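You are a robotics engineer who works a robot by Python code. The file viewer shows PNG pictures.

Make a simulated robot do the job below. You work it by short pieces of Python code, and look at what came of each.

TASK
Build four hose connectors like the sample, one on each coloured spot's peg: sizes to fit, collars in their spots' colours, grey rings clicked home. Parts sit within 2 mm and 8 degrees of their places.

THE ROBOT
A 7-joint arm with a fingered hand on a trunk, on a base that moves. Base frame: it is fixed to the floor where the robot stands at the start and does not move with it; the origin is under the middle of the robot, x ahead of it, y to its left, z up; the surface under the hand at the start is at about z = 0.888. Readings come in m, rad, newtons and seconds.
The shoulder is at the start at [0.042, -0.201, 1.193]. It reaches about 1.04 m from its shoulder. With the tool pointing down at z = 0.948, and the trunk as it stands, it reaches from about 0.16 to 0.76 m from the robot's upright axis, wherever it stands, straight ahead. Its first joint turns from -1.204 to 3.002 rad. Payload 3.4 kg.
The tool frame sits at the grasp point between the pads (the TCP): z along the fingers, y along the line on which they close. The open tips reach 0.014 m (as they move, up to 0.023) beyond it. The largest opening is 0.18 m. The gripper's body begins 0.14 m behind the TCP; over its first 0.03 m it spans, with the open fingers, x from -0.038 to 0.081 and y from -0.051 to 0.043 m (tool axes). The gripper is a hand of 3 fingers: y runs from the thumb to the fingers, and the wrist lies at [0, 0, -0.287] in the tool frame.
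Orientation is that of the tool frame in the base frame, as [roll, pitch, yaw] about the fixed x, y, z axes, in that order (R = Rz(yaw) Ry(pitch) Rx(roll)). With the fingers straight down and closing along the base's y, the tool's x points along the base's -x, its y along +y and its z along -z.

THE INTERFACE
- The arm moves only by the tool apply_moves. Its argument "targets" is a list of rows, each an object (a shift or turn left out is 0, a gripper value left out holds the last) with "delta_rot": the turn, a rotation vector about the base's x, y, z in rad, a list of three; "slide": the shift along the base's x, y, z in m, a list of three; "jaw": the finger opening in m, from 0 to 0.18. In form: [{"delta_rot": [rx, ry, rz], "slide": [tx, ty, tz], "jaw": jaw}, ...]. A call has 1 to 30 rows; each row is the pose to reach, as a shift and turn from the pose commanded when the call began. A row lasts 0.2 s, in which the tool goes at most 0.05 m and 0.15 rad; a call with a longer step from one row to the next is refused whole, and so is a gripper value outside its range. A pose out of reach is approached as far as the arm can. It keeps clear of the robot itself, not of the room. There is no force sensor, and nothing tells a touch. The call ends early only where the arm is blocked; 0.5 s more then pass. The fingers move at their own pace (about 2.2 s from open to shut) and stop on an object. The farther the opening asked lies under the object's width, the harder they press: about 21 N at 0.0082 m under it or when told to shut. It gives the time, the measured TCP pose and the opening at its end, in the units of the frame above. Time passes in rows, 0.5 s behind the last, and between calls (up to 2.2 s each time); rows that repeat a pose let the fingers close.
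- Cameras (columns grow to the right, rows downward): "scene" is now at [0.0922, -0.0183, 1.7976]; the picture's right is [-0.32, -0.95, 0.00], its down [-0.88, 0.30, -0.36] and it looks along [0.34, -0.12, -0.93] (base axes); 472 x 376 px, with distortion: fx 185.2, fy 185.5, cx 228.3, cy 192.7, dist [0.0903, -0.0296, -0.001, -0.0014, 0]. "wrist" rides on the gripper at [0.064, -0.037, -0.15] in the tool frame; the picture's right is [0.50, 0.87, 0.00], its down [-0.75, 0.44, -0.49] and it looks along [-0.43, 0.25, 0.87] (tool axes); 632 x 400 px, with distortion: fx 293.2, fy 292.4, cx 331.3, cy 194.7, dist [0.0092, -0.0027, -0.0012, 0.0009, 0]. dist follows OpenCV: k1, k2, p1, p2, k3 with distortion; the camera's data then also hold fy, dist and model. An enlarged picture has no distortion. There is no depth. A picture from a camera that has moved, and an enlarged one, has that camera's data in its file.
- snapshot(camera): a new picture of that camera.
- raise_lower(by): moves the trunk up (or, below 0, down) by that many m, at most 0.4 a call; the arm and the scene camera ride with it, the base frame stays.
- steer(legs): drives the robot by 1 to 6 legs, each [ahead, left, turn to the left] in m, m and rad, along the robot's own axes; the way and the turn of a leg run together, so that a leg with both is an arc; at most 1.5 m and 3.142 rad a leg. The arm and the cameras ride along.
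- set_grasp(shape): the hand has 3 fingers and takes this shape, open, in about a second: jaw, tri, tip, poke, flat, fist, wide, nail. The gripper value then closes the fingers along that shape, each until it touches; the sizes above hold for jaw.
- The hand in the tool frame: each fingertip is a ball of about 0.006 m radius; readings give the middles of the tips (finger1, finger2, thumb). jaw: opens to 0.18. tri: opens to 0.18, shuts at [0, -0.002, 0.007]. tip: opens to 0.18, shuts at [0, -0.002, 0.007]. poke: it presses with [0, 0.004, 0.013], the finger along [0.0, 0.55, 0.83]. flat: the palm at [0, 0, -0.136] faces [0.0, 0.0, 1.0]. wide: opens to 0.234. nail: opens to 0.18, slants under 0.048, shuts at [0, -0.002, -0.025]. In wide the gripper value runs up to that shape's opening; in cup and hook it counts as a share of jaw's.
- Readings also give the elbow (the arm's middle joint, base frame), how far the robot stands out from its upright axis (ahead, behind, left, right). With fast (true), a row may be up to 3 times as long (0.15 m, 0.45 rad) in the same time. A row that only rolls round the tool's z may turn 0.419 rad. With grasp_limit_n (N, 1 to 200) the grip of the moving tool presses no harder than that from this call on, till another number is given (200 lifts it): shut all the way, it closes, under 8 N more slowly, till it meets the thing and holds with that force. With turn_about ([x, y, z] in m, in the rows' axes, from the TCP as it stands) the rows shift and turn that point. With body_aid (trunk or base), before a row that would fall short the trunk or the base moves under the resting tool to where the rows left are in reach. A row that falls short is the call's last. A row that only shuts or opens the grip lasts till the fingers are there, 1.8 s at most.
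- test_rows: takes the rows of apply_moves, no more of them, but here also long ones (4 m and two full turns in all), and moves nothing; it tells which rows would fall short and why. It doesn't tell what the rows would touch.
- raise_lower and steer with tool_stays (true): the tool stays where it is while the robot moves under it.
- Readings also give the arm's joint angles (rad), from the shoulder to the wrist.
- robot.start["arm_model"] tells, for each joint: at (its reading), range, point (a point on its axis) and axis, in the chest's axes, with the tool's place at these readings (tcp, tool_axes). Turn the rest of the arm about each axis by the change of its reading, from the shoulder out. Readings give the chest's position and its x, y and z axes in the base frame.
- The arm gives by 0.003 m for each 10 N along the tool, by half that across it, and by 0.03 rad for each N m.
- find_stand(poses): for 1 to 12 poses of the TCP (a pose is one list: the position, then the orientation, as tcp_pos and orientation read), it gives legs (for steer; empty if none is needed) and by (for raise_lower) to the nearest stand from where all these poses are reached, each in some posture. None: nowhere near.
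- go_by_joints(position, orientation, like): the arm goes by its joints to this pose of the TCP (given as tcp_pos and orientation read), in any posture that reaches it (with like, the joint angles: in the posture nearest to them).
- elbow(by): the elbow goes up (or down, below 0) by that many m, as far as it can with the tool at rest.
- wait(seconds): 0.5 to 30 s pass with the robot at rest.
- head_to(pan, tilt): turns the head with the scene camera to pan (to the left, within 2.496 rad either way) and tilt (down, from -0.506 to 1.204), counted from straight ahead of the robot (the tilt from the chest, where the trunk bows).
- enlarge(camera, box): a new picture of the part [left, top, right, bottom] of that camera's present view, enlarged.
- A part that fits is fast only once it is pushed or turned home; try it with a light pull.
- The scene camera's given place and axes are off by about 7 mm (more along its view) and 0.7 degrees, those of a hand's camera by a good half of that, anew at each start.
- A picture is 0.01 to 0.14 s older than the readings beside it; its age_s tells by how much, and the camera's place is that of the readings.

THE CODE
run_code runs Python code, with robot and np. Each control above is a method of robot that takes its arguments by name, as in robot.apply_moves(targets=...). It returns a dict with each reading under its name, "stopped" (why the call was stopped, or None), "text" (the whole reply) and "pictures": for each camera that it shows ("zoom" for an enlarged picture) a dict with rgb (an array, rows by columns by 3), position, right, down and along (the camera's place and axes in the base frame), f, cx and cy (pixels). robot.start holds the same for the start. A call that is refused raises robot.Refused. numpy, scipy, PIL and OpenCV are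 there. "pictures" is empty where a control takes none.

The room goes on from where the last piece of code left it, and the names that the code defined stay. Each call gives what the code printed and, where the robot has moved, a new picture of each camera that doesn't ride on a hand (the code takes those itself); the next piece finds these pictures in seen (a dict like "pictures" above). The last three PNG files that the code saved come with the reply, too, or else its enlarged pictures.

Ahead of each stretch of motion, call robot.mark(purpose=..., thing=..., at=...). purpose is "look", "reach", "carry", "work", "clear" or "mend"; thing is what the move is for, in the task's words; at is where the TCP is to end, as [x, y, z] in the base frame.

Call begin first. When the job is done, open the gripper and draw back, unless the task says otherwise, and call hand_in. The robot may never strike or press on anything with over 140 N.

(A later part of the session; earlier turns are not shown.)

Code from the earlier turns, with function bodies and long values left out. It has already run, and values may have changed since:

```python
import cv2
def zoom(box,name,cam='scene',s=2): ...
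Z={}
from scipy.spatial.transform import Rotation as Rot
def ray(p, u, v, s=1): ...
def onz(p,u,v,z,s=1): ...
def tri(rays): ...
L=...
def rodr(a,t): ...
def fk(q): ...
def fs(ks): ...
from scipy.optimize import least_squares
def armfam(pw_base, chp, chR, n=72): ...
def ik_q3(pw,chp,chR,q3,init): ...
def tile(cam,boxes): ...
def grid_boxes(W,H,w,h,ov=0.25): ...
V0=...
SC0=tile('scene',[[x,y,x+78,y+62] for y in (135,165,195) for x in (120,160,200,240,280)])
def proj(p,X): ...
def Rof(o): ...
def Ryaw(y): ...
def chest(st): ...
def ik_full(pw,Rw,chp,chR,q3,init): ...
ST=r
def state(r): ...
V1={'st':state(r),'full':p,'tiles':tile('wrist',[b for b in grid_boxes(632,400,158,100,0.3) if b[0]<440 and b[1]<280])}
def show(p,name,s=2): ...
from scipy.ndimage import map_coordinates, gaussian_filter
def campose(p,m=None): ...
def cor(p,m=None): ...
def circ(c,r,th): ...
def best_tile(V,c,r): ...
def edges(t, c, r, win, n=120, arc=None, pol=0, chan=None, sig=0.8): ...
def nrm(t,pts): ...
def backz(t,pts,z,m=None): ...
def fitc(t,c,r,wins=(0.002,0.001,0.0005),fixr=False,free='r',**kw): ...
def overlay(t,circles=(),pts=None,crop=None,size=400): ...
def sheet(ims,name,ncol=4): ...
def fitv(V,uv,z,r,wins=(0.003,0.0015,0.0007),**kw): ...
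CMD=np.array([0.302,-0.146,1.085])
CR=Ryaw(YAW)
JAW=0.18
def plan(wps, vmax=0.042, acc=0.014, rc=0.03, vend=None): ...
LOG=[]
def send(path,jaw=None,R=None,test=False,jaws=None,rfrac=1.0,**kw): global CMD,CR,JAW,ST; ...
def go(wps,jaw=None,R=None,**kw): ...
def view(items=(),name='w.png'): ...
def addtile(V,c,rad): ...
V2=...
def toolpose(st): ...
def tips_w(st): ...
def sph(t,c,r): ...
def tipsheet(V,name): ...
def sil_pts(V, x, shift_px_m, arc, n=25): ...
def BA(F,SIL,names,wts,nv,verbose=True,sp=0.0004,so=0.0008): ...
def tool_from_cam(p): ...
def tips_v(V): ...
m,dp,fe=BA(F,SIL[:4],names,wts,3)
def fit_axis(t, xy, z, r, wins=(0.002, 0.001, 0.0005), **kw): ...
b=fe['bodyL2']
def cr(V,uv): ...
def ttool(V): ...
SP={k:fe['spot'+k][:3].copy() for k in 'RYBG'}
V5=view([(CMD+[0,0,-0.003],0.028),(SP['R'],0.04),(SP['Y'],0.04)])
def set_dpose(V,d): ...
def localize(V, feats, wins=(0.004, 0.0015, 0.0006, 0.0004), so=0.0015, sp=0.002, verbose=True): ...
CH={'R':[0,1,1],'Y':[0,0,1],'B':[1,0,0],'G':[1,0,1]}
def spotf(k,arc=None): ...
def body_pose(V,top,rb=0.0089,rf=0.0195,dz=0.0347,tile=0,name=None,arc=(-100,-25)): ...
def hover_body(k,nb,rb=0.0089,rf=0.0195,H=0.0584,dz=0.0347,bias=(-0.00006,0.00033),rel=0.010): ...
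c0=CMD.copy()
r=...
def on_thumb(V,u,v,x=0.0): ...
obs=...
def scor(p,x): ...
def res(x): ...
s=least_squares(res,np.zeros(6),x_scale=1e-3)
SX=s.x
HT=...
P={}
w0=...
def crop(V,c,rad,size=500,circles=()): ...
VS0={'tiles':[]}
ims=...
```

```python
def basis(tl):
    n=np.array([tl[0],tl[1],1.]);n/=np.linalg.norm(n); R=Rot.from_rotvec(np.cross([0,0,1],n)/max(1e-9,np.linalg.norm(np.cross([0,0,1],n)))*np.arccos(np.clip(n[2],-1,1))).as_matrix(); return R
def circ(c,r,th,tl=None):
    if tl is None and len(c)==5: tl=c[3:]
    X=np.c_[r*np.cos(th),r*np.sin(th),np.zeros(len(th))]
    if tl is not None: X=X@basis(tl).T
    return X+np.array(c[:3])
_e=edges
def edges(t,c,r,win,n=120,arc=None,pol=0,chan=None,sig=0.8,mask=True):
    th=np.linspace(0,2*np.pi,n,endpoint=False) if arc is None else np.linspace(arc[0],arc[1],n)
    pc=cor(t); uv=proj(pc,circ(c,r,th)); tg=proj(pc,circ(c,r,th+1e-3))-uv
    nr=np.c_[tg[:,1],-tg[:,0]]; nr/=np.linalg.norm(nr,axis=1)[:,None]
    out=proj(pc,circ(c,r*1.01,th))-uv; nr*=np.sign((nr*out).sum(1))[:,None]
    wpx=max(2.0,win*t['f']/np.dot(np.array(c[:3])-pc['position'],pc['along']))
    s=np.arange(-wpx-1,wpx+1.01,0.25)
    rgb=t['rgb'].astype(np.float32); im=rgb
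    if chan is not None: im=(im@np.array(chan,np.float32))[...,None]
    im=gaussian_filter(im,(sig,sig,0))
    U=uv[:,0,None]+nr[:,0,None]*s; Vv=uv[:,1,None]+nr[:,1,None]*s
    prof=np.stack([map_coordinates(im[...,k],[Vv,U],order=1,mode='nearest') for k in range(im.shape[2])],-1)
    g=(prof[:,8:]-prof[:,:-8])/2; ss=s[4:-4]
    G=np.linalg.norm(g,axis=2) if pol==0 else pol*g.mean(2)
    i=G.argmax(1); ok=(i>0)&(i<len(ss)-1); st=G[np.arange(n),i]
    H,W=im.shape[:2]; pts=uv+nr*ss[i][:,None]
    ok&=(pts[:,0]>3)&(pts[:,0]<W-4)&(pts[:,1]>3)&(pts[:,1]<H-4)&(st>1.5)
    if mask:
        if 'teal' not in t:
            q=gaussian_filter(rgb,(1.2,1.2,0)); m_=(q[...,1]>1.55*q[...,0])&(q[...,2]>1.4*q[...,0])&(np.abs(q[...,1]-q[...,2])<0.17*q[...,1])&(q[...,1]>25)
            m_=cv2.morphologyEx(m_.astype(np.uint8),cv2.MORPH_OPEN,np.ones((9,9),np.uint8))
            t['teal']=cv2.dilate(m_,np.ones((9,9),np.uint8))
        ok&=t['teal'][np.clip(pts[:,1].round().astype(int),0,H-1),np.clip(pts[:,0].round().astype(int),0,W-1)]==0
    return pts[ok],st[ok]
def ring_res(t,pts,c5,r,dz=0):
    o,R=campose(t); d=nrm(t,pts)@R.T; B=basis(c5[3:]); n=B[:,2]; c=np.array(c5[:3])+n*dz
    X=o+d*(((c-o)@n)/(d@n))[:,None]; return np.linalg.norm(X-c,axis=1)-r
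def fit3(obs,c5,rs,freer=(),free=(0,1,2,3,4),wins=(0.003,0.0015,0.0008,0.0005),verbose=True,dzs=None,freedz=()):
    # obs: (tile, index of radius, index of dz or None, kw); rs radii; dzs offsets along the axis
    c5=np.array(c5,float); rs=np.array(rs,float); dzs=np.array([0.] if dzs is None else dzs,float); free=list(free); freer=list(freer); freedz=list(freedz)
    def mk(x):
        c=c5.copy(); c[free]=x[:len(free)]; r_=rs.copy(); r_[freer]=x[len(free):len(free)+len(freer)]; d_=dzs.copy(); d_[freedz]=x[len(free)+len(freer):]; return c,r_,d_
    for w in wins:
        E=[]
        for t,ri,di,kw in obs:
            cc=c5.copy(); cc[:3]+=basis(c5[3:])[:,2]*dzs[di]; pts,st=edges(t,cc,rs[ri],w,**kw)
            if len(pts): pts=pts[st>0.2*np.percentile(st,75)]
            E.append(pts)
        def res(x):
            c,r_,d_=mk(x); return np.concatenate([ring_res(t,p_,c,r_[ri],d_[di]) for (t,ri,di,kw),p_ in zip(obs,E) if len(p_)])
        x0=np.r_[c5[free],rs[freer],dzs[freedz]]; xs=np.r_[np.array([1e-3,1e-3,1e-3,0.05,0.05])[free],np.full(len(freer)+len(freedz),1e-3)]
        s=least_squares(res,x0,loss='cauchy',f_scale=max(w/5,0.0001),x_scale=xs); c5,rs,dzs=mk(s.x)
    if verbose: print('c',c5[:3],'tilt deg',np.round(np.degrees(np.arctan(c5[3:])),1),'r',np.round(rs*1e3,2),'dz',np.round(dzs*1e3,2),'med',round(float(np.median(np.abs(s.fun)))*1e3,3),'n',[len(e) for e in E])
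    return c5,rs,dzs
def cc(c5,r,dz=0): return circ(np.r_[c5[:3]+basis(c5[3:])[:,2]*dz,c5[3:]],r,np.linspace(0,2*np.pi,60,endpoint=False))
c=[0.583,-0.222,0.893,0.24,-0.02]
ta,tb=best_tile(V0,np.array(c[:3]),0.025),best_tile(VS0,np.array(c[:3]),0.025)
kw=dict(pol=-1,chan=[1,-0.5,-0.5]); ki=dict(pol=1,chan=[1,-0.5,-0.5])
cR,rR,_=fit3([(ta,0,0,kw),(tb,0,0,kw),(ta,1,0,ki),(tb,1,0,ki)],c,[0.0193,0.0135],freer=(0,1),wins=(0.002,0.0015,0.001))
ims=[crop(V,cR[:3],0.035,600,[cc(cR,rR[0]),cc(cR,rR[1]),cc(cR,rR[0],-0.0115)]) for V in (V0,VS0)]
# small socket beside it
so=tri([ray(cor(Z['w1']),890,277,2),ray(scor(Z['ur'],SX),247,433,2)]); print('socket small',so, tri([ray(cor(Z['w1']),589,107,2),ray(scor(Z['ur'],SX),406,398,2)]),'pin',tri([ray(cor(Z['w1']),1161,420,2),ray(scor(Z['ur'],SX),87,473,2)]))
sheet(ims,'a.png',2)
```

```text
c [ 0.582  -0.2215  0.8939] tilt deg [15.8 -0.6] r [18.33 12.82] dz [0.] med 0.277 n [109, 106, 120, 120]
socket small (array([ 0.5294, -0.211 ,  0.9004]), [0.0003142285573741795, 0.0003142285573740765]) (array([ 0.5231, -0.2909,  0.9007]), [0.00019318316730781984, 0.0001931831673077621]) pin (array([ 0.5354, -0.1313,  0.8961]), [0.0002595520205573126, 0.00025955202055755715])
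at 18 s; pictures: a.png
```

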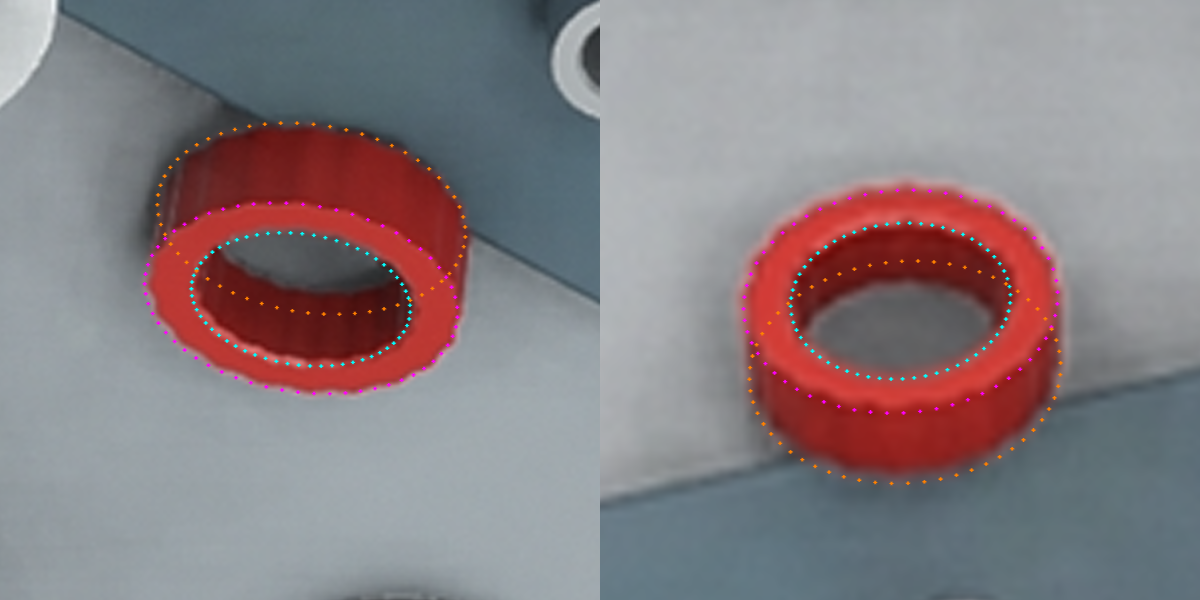

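```python
def Rtilt(yaw,tl): return basis(tl)@Ryaw(yaw)
def rots(n,R,start=0,end=None):
    end=n if end is None else end
    rv=Rot.from_matrix(R@CR.T).as_rotvec(); f=np.clip((np.arange(n)+1-start)/(end-start),0,1)
    f=0.5*f+0.5*f*f*(3-2*f)
    return f[:,None]*rv
def send(path,jaw=None,R=None,test=False,jaws=None,rspan=(0,None),rvs=None,**kw):
    global CMD,CR,JAW,ST
    path=np.atleast_2d(path); n=len(path)
    if rvs is None: rvs=np.zeros((n,3)) if R is None else rots(n,R,rspan[0],n if rspan[1] is None else (n+rspan[1] if rspan[1]<0 else rspan[1]))
    rows=[]
    for i,x in enumerate(path):
        row={'slide':[float(a) for a in x-CMD],'delta_rot':[float(a) for a in rvs[i]]}
        if jaws is not None:
            if i<len(jaws) and jaws[i] is not None: row['jaw']=float(jaws[i])
        elif jaw is not None: row['jaw']=float(jaw)
        rows.append(row)
    if test: return robot.test_rows(targets=rows)['text'].split('\n')[0]
    r=robot.apply_moves(targets=rows,**kw)
    CMD=path[-1].copy()
    CR=Rot.from_rotvec(rvs[-1]).as_matrix()@CR
    ST=r; LOG.append((CMD.copy(),state(r)))
    eo=Rot.from_matrix(Rof(r['orientation'])@CR.T).as_rotvec()
    print('t',r['time_s'],'tcp',r['tcp_pos'],'err mm',np.round((np.array(r['tcp_pos'])-CMD)*1000,1),'rot',np.round(eo,3),'w',r['width'],'q',np.round(r['joint angles'],2),'STOP '+str(r['stopped']) if r['stopped'] else '')
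    return r
def go(wps,jaw=None,R=None,pre=0,jaws=None,rspan=(0,None),**kw):
    pk={k:kw.pop(k) for k in('vmax','acc','rc') if k in kw}
    path=plan(wps,**pk)
    if pre: path=np.vstack([[CMD]*pre,path])
    if len(path)>2:
        t=send(path,jaw,R,test=True,jaws=jaws,rspan=rspan)
        if 'every row is in reach' not in t: raise Exception(t)
    return send(path,jaw,R,jaws=jaws,rspan=rspan,**kw)
nR=basis(cR[3:])[:,2]
grasp=cR[:3]+nR*0.003
hov=grasp+nR*0.055
robot.mark(purpose='clear',thing='large hose connector body on the red peg',at=[float(CMD[0]),float(CMD[1]),0.99])
r=send([CMD],jaw=0.046)
robot.mark(purpose='reach',thing='large red collar',at=[float(x) for x in grasp])
r=go([[CMD[0],CMD[1],1.0],hov+[0,0,0.04],hov],jaw=0.048,R=Rtilt(0.61,cR[3:]),rspan=(2,-1))
V8=view([(cR[:3],0.03),([0.5294,-0.211,0.9004],0.02),(P['oL1'],0.025),([0.5354,-0.1313,0.8961],0.02)])
show(V8['tiles'][0],'a.png')
```

```text
t 19.1 tcp [0.2485, -0.0799, 0.9447] err mm [-0.9 -0.3 -0.8] rot [-0.004  0.002 -0.001] w 0.0458 q [ 1.11  0.74 -1.62  2.32 -2.06  1.55  1.68] 
t 22.3 tcp [0.597, -0.2211, 0.9505] err mm [-0.8  1.   0.8] rot [ 0.003 -0.002  0.003] w 0.0476 q [ 1.26  0.54 -1.43  0.87 -1.66  1.64  1.28]
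at 22 s; pictures: scene, w.png, a.png
```

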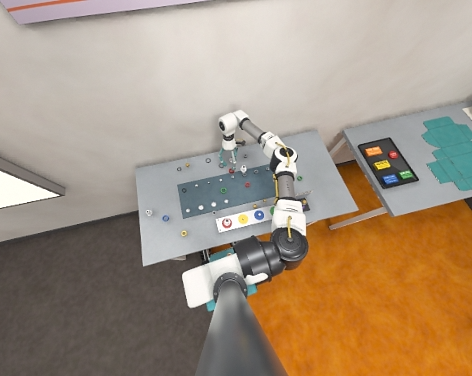

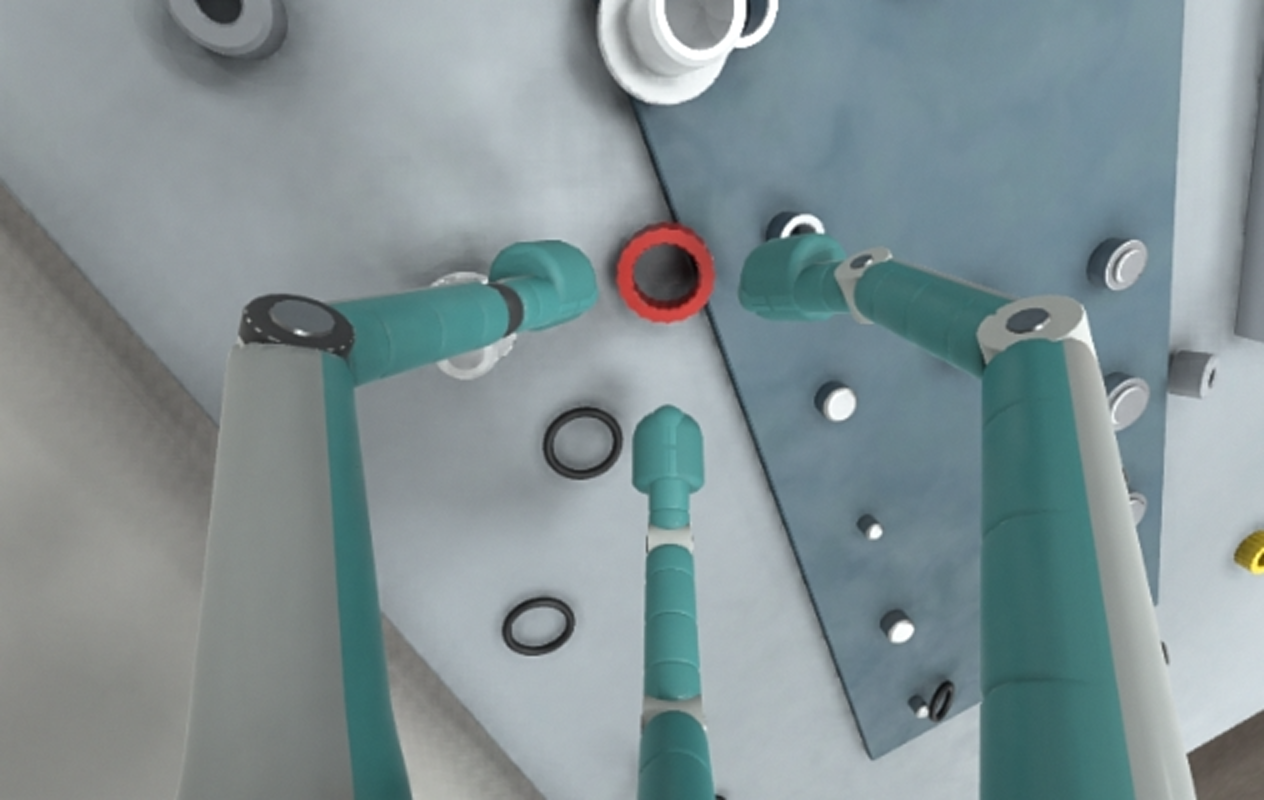

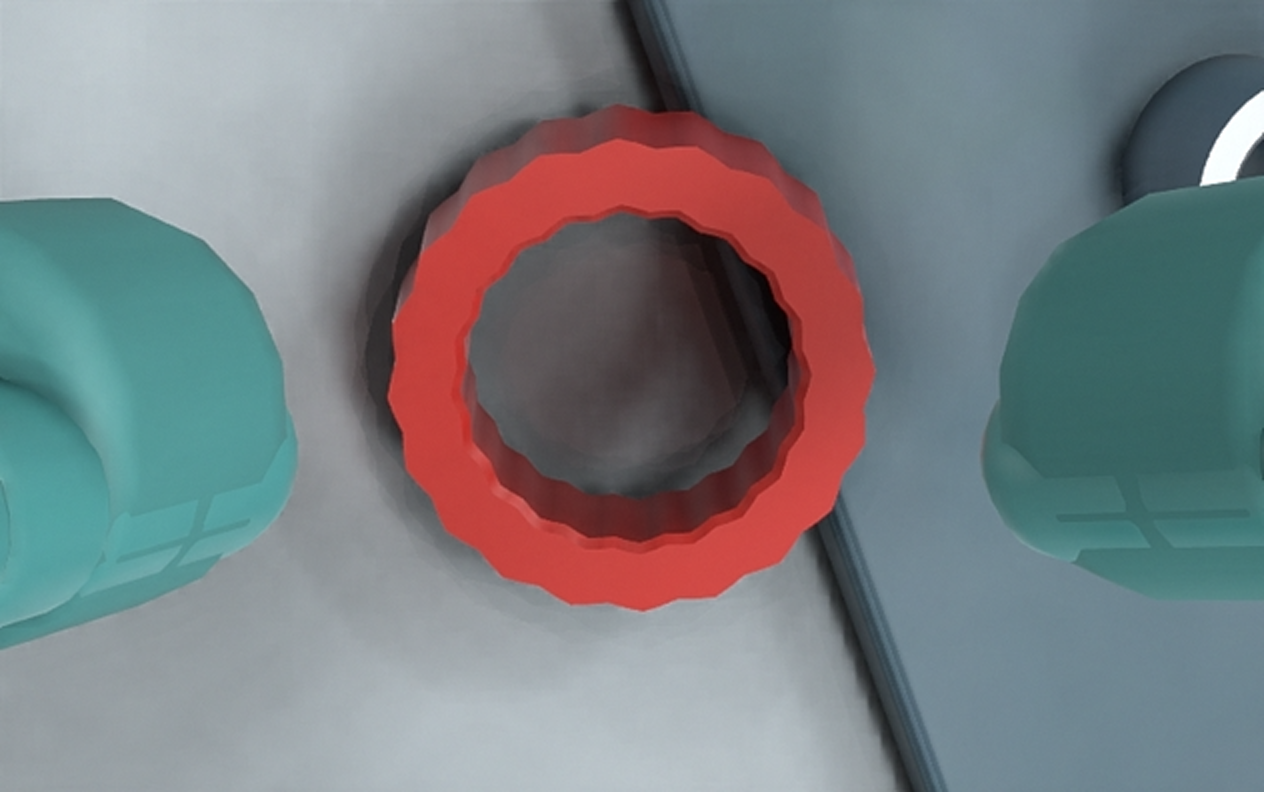

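```python
t8=V8['tiles'][0]
cR2,rR2,_=fit3([(ta,0,0,kw),(t8,0,0,kw),(ta,1,0,ki),(t8,1,0,ki)],cR,[0.0187,0.0132],freer=(0,1),wins=(0.002,0.001,0.0008))
c8,r8,_=fit3([(t8,0,0,dict(pol=-1,chan=[1,-0.5,-0.5],n=240))],cR2,rR2[:1],free=(0,1,2),wins=(0.001,0.0008))
# pin and O-ring seen in both, to check the height of this view
f1=fitc(V8['tiles'][3],[0.5354,-0.1313,0.8961],0.0075,pol=-1); print('pin',f1['c'],f1['r'])
t,R=ttool(V8); print('tool',t,CMD,'collar in tool',R.T@(c8[:3]-t)*1000, 'axis in tool',R.T@basis(c8[3:])[:,2])
to=V8['tiles'][2]; tv=best_tile(V0,P['oL1'],0.02)
co,ro,_=fit3([(to,0,0,dict(pol=1)),(tv,0,0,dict(pol=1)),(to,1,0,dict(pol=-1)),(tv,1,0,dict(pol=-1))],[0.6424,-0.1699,0.880,0,0],[0.017,0.013],free=(0,1,2),freer=(0,1))
sheet([crop(V8,c8[:3],0.03,700,[cc(c8,r8[0]),cc(c8,rR2[1]),cc(c8,r8[0],-0.0115)]),crop(V8,co[:3],0.03,700,[cc(co,ro[0]),cc(co,ro[1])])],'b.png',2)
```

```text
c [ 0.5813 -0.2215  0.8941] tilt deg [15.8 -0.9] r [18.17 12.87] dz [0.] med 0.203 n [109, 41, 120, 45]
c [ 0.5821 -0.2234  0.895 ] tilt deg [15.8 -0.9] r [18.17] dz [0.] med 0.182 n [238]
pin [ 0.5359 -0.1322  0.8961] 0.006739545662104174
tool [ 0.5984 -0.2221  0.9504] [ 0.5978 -0.2221  0.9497] collar in tool [ 1.7235 -1.2778 57.6728] axis in tool [ 0.0019 -0.0015 -1.    ]
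c [ 0.6433 -0.1714  0.8798] tilt deg [0. 0.] r [17.94 12.38] dz [0.] med 0.181 n [100, 33, 98, 37]
at 22 s; pictures: b.png
```

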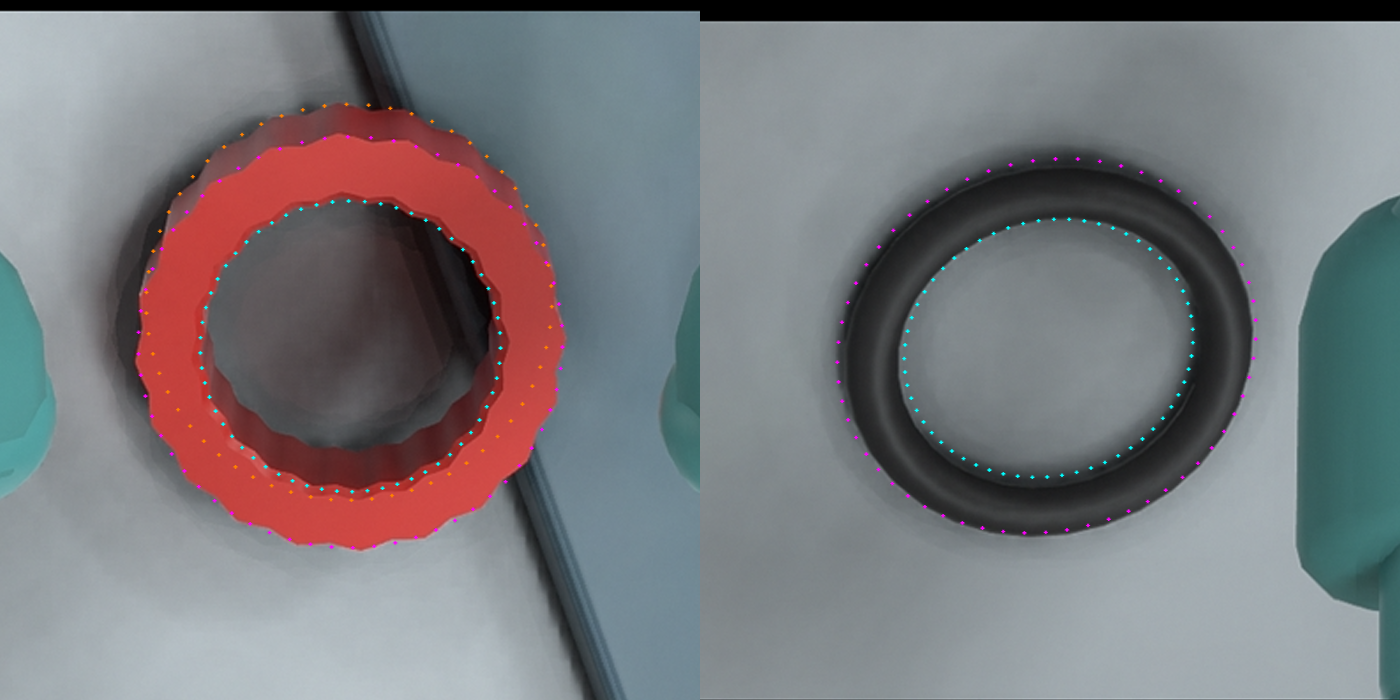

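```python
G=np.array([-0.0005,-0.001])
rel=R.T@(c8[:3]-t); mv=R@np.r_[rel[:2]-G,0.054]
tgt=CMD+mv
r=go([CMD+R@np.r_[rel[:2]-G,0.02],tgt],jaw=0.047,vmax=0.018,acc=0.007)
V9=view([(CMD,0.032)],name=None)
t,R=ttool(V9)
c9,_,_=fit3([(V9['tiles'][0],0,0,dict(pol=-1,chan=[1,-0.5,-0.5],n=240))],np.r_[t+R@np.r_[G,0.004],c8[3:]],[0.0182],free=(0,1,2),wins=(0.003,0.0015,0.001,0.0008))
print('collar in tool',R.T@(c9[:3]-t)*1000, r['fingertips'])
sheet([crop(V9,c9[:3],0.035,900,[cc(c9,0.0182)])],'a.png',1)
```

```text
t 24.0 tcp [0.5821, -0.2223, 0.8993] err mm [0.6 0.6 1.1] rot [ 0.003 -0.004  0.001] w 0.0464 q [ 1.19  0.55 -1.44  0.87 -1.68  1.56  1.28] 
c [ 0.5812 -0.2211  0.895 ] tilt deg [15.8 -0.9] r [18.2] dz [0.] med 0.175 n [240]
collar in tool [-0.5319 -0.5655  4.9807] [[0.0261, 0.015, 0.0069], [-0.0261, 0.0149, 0.0074], [-0.0003, -0.0286, 0.0068]]
at 24 s; pictures: scene, a.png
```

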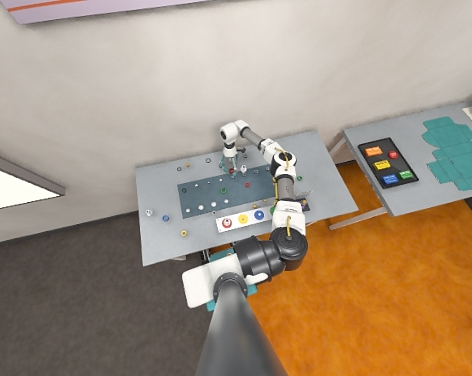

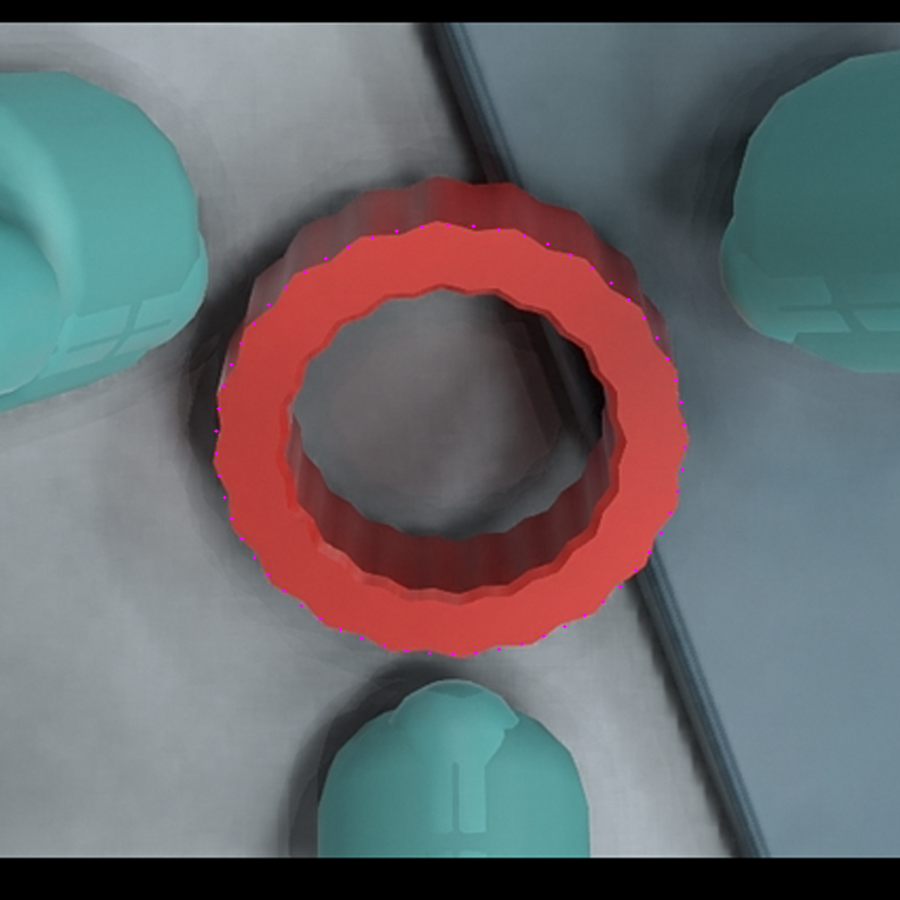

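```python
c=CMD+R@np.array([0,0,0.0022])
r=send([c,c,c,c],jaws=[0.046,0.041,0.030,0.030])
V10=view([(CMD,0.032)],name=None)
t,R=ttool(V10)
def collar_fit(V,c5,rr,ri,chan,free=(0,1,2,3,4),h=0.0115,wins=(0.002,0.001,0.0007)):
    tt=V['tiles'][0]
    c,_,_=fit3([(tt,0,0,dict(pol=-1,chan=chan,n=240))],c5,[rr],free=(0,1,2),wins=wins,verbose=False)
    c,_,_=fit3([(tt,0,0,dict(pol=-1,chan=chan,n=240)),(tt,0,1,dict(pol=-1,chan=chan,n=80,arc=camarc(V,40)))],c,[rr],dzs=[0,-h],free=free,wins=(0.001,0.0007))
    t,R=ttool(V); print('in tool',R.T@(c[:3]-t)*1000,'axis in tool deg',np.degrees(R.T@basis(c[3:])[:,2])[:2])
    return c
def camarc(V,half,opp=False):
    t,R=ttool(V); d=campose(V['full'])[0]-t; d=d-R[:,2]*(d@R[:,2]); a=np.arctan2(d[1],d[0])+(np.pi if opp else 0); return (a-np.radians(half),a+np.radians(half))
CC={'R':[1,-0.5,-0.5],'Y':[0.5,0.5,-1],'B':[-1,0,1],'G':[-0.5,1,-0.5]}
c10=collar_fit(V10,np.r_[t+R@np.r_[G,0.003],c8[3:]],0.0182,0.013,CC['R']); print(r['fingertips'])
sheet([crop(V10,c10[:3],0.035,900,[cc(c10,0.0182),cc(c10,0.0182,-0.0115)])],'a.png',1)
```

```text
t 25.3 tcp [0.5807, -0.2229, 0.8966] err mm [-0.2 -0.   0.5] rot [ 0.002 -0.002  0.001] w 0.0381 q [ 1.19  0.54 -1.44  0.87 -1.68  1.56  1.28] 
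c [ 0.5806 -0.2222  0.8941] tilt deg [16.  -1.7] r [18.2] dz [  0.  -11.5] med 0.172 n [178, 80]
in tool [ 0.1969 -0.4698  2.5426] axis in tool deg [ 0.1728 -0.9887]
[[0.0182, 0.0121, 0.0059], [-0.0166, 0.01, 0.0056], [-0.0001, -0.0219, 0.0059]]
at 25 s; pictures: scene, a.png
```

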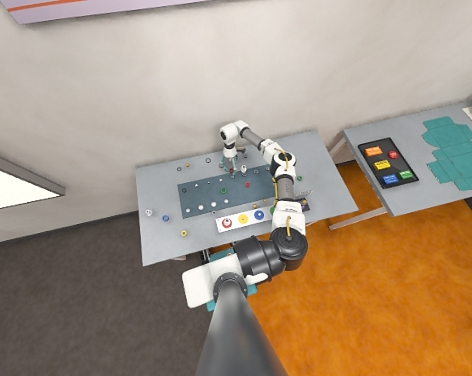

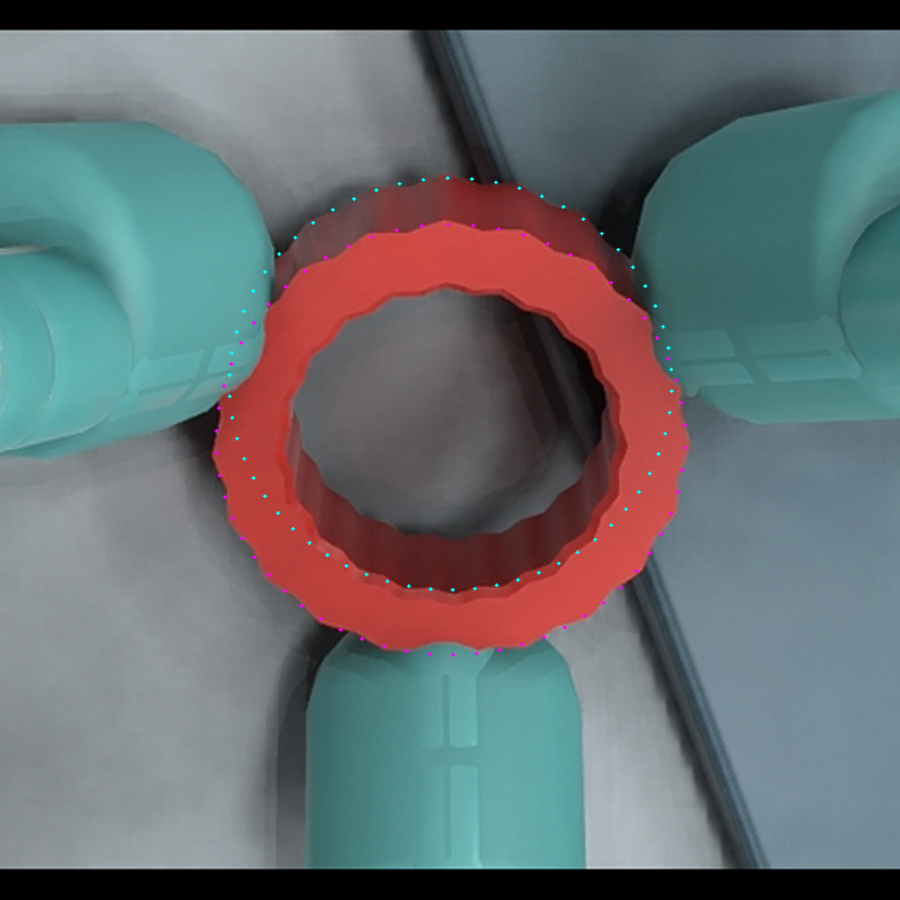

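```python
Y2=0.61
held=R.T@(c10[:3]-t)
tgt=np.r_[SP['R'][:2]-(Ryaw(Y2)@np.r_[held[:2],0])[:2],0.978]
robot.mark(purpose='carry',thing='large red collar onto the body on the red peg',at=[float(tgt[0]),float(tgt[1]),0.943])
r=go([CMD+[0.008,0,0.06],[0.52,-0.195,0.995],[tgt[0],tgt[1],0.995],tgt],R=Ryaw(Y2),rspan=(3,-3),rc=0.03)
def hover_view(k,nb=None,rad=0.03,name='w.png'):
    V=view([(CMD+[0,0,-0.012],rad),(SP[k],0.04)]+([(SP[nb],0.04)] if nb else []),name=name)
    a=camarc(V,85)
    localize(V,[(SP[k],0.030,dict(pol=1,chan=CH[k],arc=a),0.0003)]+([spotf(nb)] if nb else []))
    t,R=ttool(V); print('tool',t,'cmd',CMD,Rot.from_matrix(R@CR.T).as_rotvec())
    return V
V11=hover_view('R','Y')
t,R=ttool(V11)
c11=collar_fit(V11,np.r_[t+R@held,0,0],0.0182,0.013,CC['R'])
sheet([crop(V11,c11[:3]-[0,0,0.015],0.035,1000,[cc(c11,0.0182),cc(c11,0.0182,-0.0115),(SP['R']+[0,0,0.0584],0.009),(SP['R']+[0,0,0.0584-0.0347],0.0195)])],'a.png',1)
```

```text
t 28.6 tcp [0.2529, -0.0792, 0.9771] err mm [ 0.3  0.7 -0.9] rot [0.002 0.005 0.004] w 0.0381 q [ 1.12  0.74 -1.53  2.35 -1.99  1.61  2.55] 
dpose [-0.37 -2.23 -0.9  -0.42 -0.    0.58] sd [0.35 0.35 0.48 1.46 1.47 0.89] [(116, 0.045), (51, 0.065)]
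tool [ 0.2513 -0.0794  0.9769] cmd [ 0.2526 -0.0799  0.978 ] [0.0021 0.0052 0.0018]
c [ 0.2509 -0.0793  0.9736] tilt deg [0. 0.] r [18.2] dz [  0.  -11.5] med 0.167 n [164, 80]
in tool [0.326  0.3205 3.2797] axis in tool deg [0.174  0.2678]
at 29 s; pictures: scene, w.png, a.png
```

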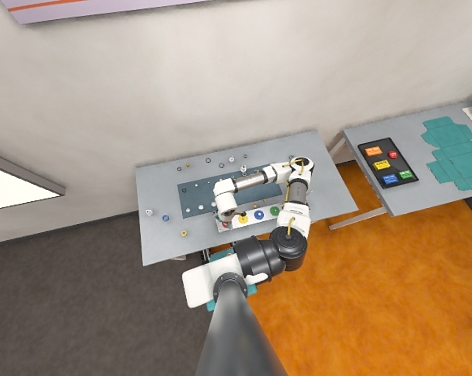

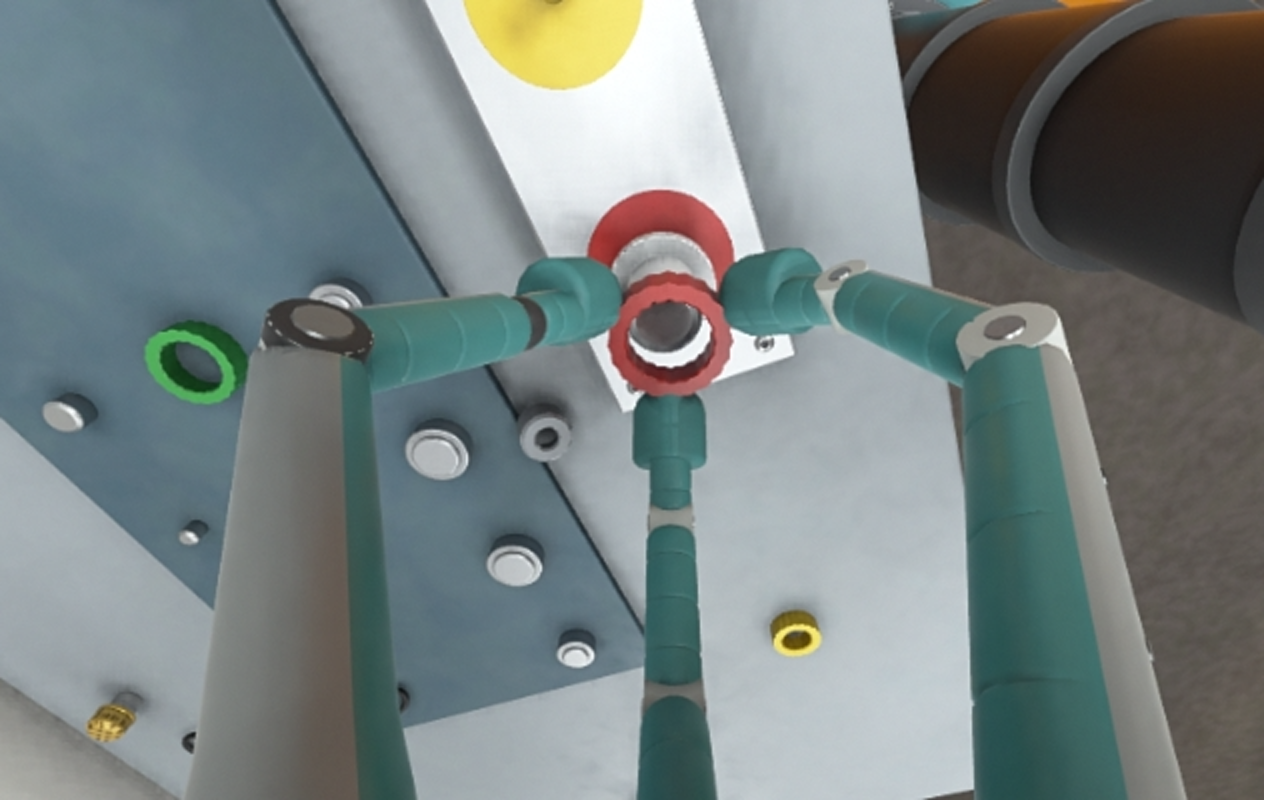

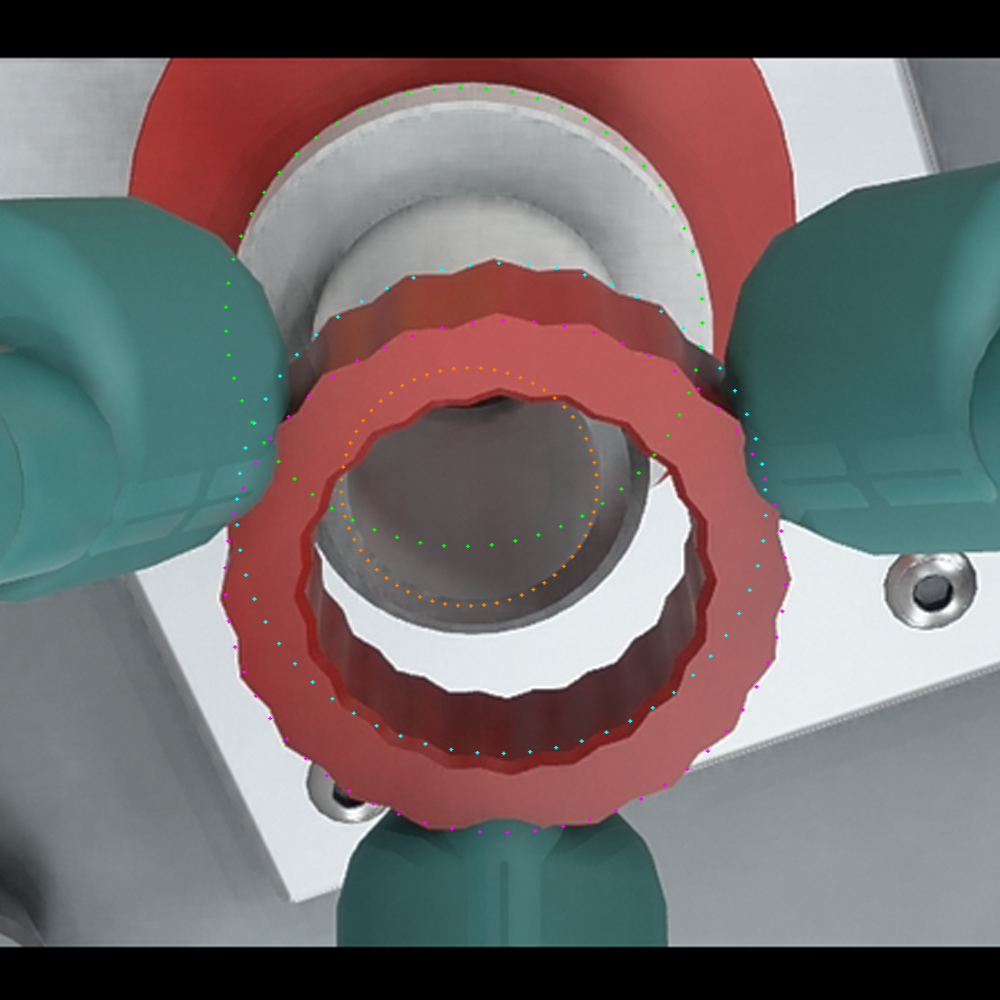

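```python
def basis(tl):
    n=np.array([tl[0],tl[1],1.]);n/=np.linalg.norm(n); v=np.array([-n[1],n[0],0]); K=np.array([[0,-v[2],v[1]],[v[2],0,-v[0]],[-v[1],v[0],0]]); return np.eye(3)+K+K@K/(1+n[2])
BODY={'L':dict(rt=0.0125,rf=0.0195,rb=0.009),'S':dict(rt=0.0085,rf=0.0155,rb=0.005)}
ZB=0.8988; ZTOP=ZB+0.0584; ZFL=ZTOP-0.0291
def body_on_peg(V,k,sz,tube=True,flange=True):
    tt=V['tiles'][0]; B=BODY[sz]; obs=[]
    if flange:
        c,_,_=fit3([(best_tile(V,np.r_[SP[k][:2],ZFL],B['rf']),0,0,dict(arc=camarc(V,70),pol=-1,chan=CH[k]))],np.r_[SP[k][:2],ZTOP-0.0347,0,0],[B['rf']],free=(0,1),wins=(0.0012,0.0006,0.0003),verbose=False); print('flange-peg',(c[:2]-SP[k][:2])*1000)
    if tube:
        c,_,_=fit3([(tt,0,0,dict(arc=camarc(V,65,True)))],np.r_[SP[k][:2],ZTOP-0.0015,0,0],[B['rt']],free=(0,1),wins=(0.0012,0.0006,0.0003),verbose=False); print('tube-peg',(c[:2]-SP[k][:2])*1000)
    return c
c11=collar_fit(V11,np.r_[t+R@held,0,0],0.0182,0.013,CC['R'])
cb=body_on_peg(V11,'R','L')
bot=c11[:3]-basis(c11[3:])[:,2]*0.0115
print('collar bottom - tube top',(bot-np.r_[cb[:2],ZTOP])*1000)
```

```text
c [ 0.2509 -0.0792  0.9734] tilt deg [-0.2 -0.8] r [18.2] dz [  0.  -11.5] med 0.175 n [163, 80]
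in tool [0.2809 0.3501 3.552 ] axis in tool deg [ 0.7856 -0.2802]
flange-peg [-0.4481 -0.194 ]
tube-peg [-0.5603 -0.3229]
collar bottom - tube top [-1.2504  1.6777  4.6572]
at 29 s; pictures: none, as the robot has not moved
```

```python
c0=CMD.copy(); e=np.array([0.0015,-0.0020,0])
r=send([c0+e*0.8+[0,0,-0.001],c0+e+[0,0,-0.003],c0+e+[0,0,-0.006],c0+e+[0,0,-0.010]])
V12=hover_view('R',None,name=None)
t,R=ttool(V12)
c12=collar_fit(V12,np.r_[t+R@held,0,0],0.0182,0.013,CC['R'])
cb=body_on_peg(V12,'R','L',tube=False)
bot=c12[:3]-basis(c12[3:])[:,2]*0.0115
print('collar bottom - tube top',(bot-np.r_[cb[:2],ZTOP])*1000)
sheet([crop(V12,c12[:3]-[0,0,0.012],0.035,800,[cc(c12,0.0182),(np.r_[cb[:2],ZTOP],0.009)])],'a.png',1)
```

```text
t 30.0 tcp [0.2551, -0.0822, 0.9661] err mm [ 1.  -0.3 -1.9] rot [0.002 0.005 0.004] w 0.0381 q [ 1.1   0.75 -1.54  2.34 -2.01  1.6   2.53] 
dpose [-1.13 -1.93 -0.67 -0.26  0.15  0.01] sd [0.34 0.35 0.8  1.48 1.48 1.5 ] [(105, 0.044)]
tool [ 0.2531 -0.082   0.9678] cmd [ 0.2541 -0.0819  0.968 ] [0.0033 0.0057 0.002 ]
c [ 0.2526 -0.0818  0.9643] tilt deg [-0.  -0.9] r [18.2] dz [  0.  -11.5] med 0.165 n [159, 80]
in tool [0.3367 0.4129 3.4724] axis in tool deg [ 0.7048 -0.3588]
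flange-peg [-0.2265 -0.7248]
collar bottom - tube top [ 0.1338 -0.5075 -4.3684]
at 30 s; pictures: scene, a.png
```

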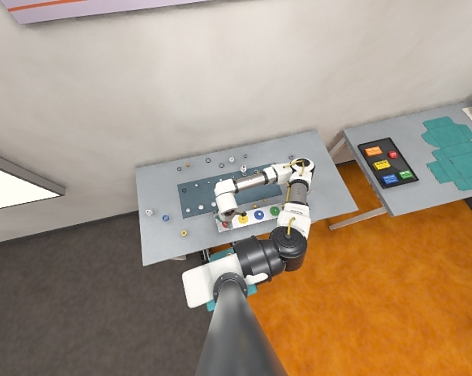

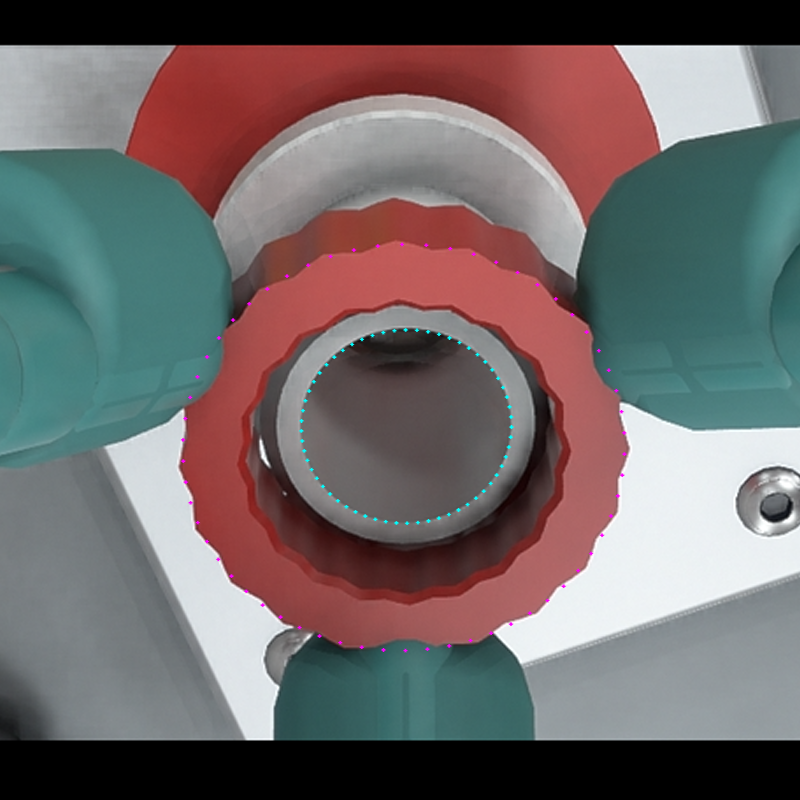

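```python
c0=CMD.copy(); e=np.array([0.0001,0.0009,0])
r=send([c0+e*0.6+[0,0,-0.004],c0+e+[0,0,-0.011],c0+e+[0,0,-0.018],c0+e+[0,0,-0.023],c0+e+[0,0,-0.0247]])
V13=hover_view('R',None,name=None)
t,R=ttool(V13)
c13=collar_fit(V13,np.r_[t+R@held,0,0],0.0182,0.013,CC['R'])
bot=c13[:3]-basis(c13[3:])[:,2]*0.0115
print('collar bottom - flange top',(bot-np.r_[SP['R'][:2],ZFL])*1000)
sheet([crop(V13,c13[:3]-[0,0,0.002],0.035,800,[cc(c13,0.0182),(np.r_[SP['R'][:2],ZTOP],0.009)])],'a.png',1)
A=scor(Z['samp'],SX);B_=scor(Z['samp2'],SX)
pl=onz(A,252,362,0.898,2); pr=onz(A,530,304,0.898,2); print('sign foot',pl,pr,'purple',onz(A,441,441,0.898,2))
for nm,(u,v),xy in (('signL',(420,222),pl),('signR',(733,148),pr),('cap top',(548,370),onz(A,441,441,0.898,2))):
    o,d=ray(A,u,v,2); s_=((xy[:2]-o[:2])@d[:2])/(d[:2]@d[:2]); print(nm,o+d*s_)
```

```text
t 31.3 tcp [0.2543, -0.0806, 0.9436] err mm [0.1 0.4 0.3] rot [0.002 0.005 0.004] w 0.0381 q [ 1.06  0.75 -1.57  2.31 -2.07  1.57  2.52] 
dpose [-0.61 -1.21 -0.25 -0.14  0.08  0.  ] sd [0.32 0.36 1.1  1.48 1.48 1.5 ] [(85, 0.043)]
tool [ 0.2528 -0.0811  0.9432] cmd [ 0.2542 -0.081   0.9433] [0.0009 0.0031 0.0033]
c [ 0.2519 -0.0812  0.9403] tilt deg [-2.8 -0.9] r [18.2] dz [  0.  -11.5] med 0.166 n [104, 80]
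in tool [0.7296 0.4364 2.8973] axis in tool deg [2.8745 1.042 ]
collar bottom - flange top [-0.2626 -0.572   0.742 ]
sign foot [ 0.2639 -0.4925  0.898 ] [ 0.2531 -0.5912  0.898 ] purple [ 0.2192 -0.5392  0.898 ]
signL [ 0.2635 -0.4926  1.0235]
signR [ 0.255  -0.5906  1.0257]
cap top [ 0.219  -0.5393  0.9704]
at 31 s; pictures: scene, a.png
```

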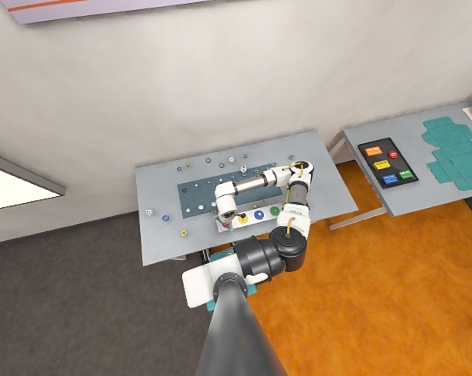

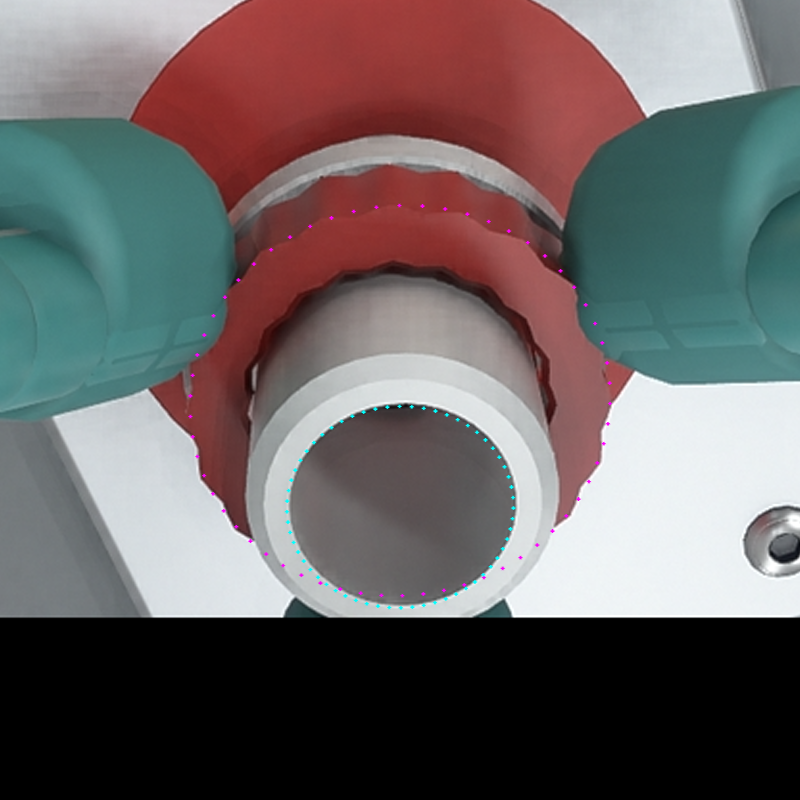

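```python
robot.mark(purpose='clear',thing='red collar',at=[float(CMD[0]),float(CMD[1]),0.99])
r=send([CMD],jaw=0.05)
pS=np.array([0.649,-0.245,0.9365])
robot.mark(purpose='reach',thing='small hose connector body',at=[0.649,-0.245,0.926])
r=go([[CMD[0],CMD[1],1.0],[pS[0]-0.02,pS[1]+0.008,1.0],[pS[0],pS[1],0.975]],jaws=[0.05]*4+[0.036])
V14=view([(pS-[0,0,0.012],0.028),(P['oL1'],0.025),(P['oL2'],0.025)])
t,R=ttool(V14); tt=V14['tiles'][0]; tv=best_tile(V0,pS,0.02)
cS,rS,_=fit3([(tt,0,0,dict(pol=1)),(tv,0,0,dict(pol=1))],np.r_[pS,0,0],[0.005],free=(0,1,2),freer=(0,))
c1,r1,d1=fit3([(tt,0,0,dict(pol=1)),(tt,1,1,dict()),(tt,2,2,dict(arc=camarc(V14,100)))],cS,[0.005,0.0085,0.0155],dzs=[0,-0.0015,-0.0347],free=(0,1,2),freer=(1,2),wins=(0.002,0.001,0.0005,0.0003))
print('in tool',R.T@(c1[:3]-t)*1000,t)
sheet([crop(V14,pS-[0,0,0.012],0.028,800,[cc(c1,r1[i],d1[i]) for i in range(3)])],'a.png',1)
```

```text
t 32.8 tcp [0.2545, -0.0808, 0.9452] err mm [0.3 0.2 1.9] rot [0.002 0.005 0.004] w 0.0499 q [ 1.06  0.75 -1.56  2.3  -2.07  1.57  2.52] 
t 36.3 tcp [0.6476, -0.2461, 0.9739] err mm [-1.4 -1.1 -1.1] rot [0.003 0.007 0.004] w 0.0356 q [ 1.28  0.66 -1.38  1.06 -1.77  1.47  1.34] 
c [ 0.6495 -0.2443  0.937 ] tilt deg [0. 0.] r [5.51] dz [0.] med 0.045 n [120, 120]
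c [ 0.6469 -0.2504  0.9546] tilt deg [0. 0.] r [ 5.    8.23 13.98] dz [  0.   -1.5 -34.7] med 0.029 n [120, 113, 70]
in tool [ 4.5407 -5.0462 20.1758] [ 0.6478 -0.2437  0.9748]
at 36 s; pictures: scene, w.png, a.png
```

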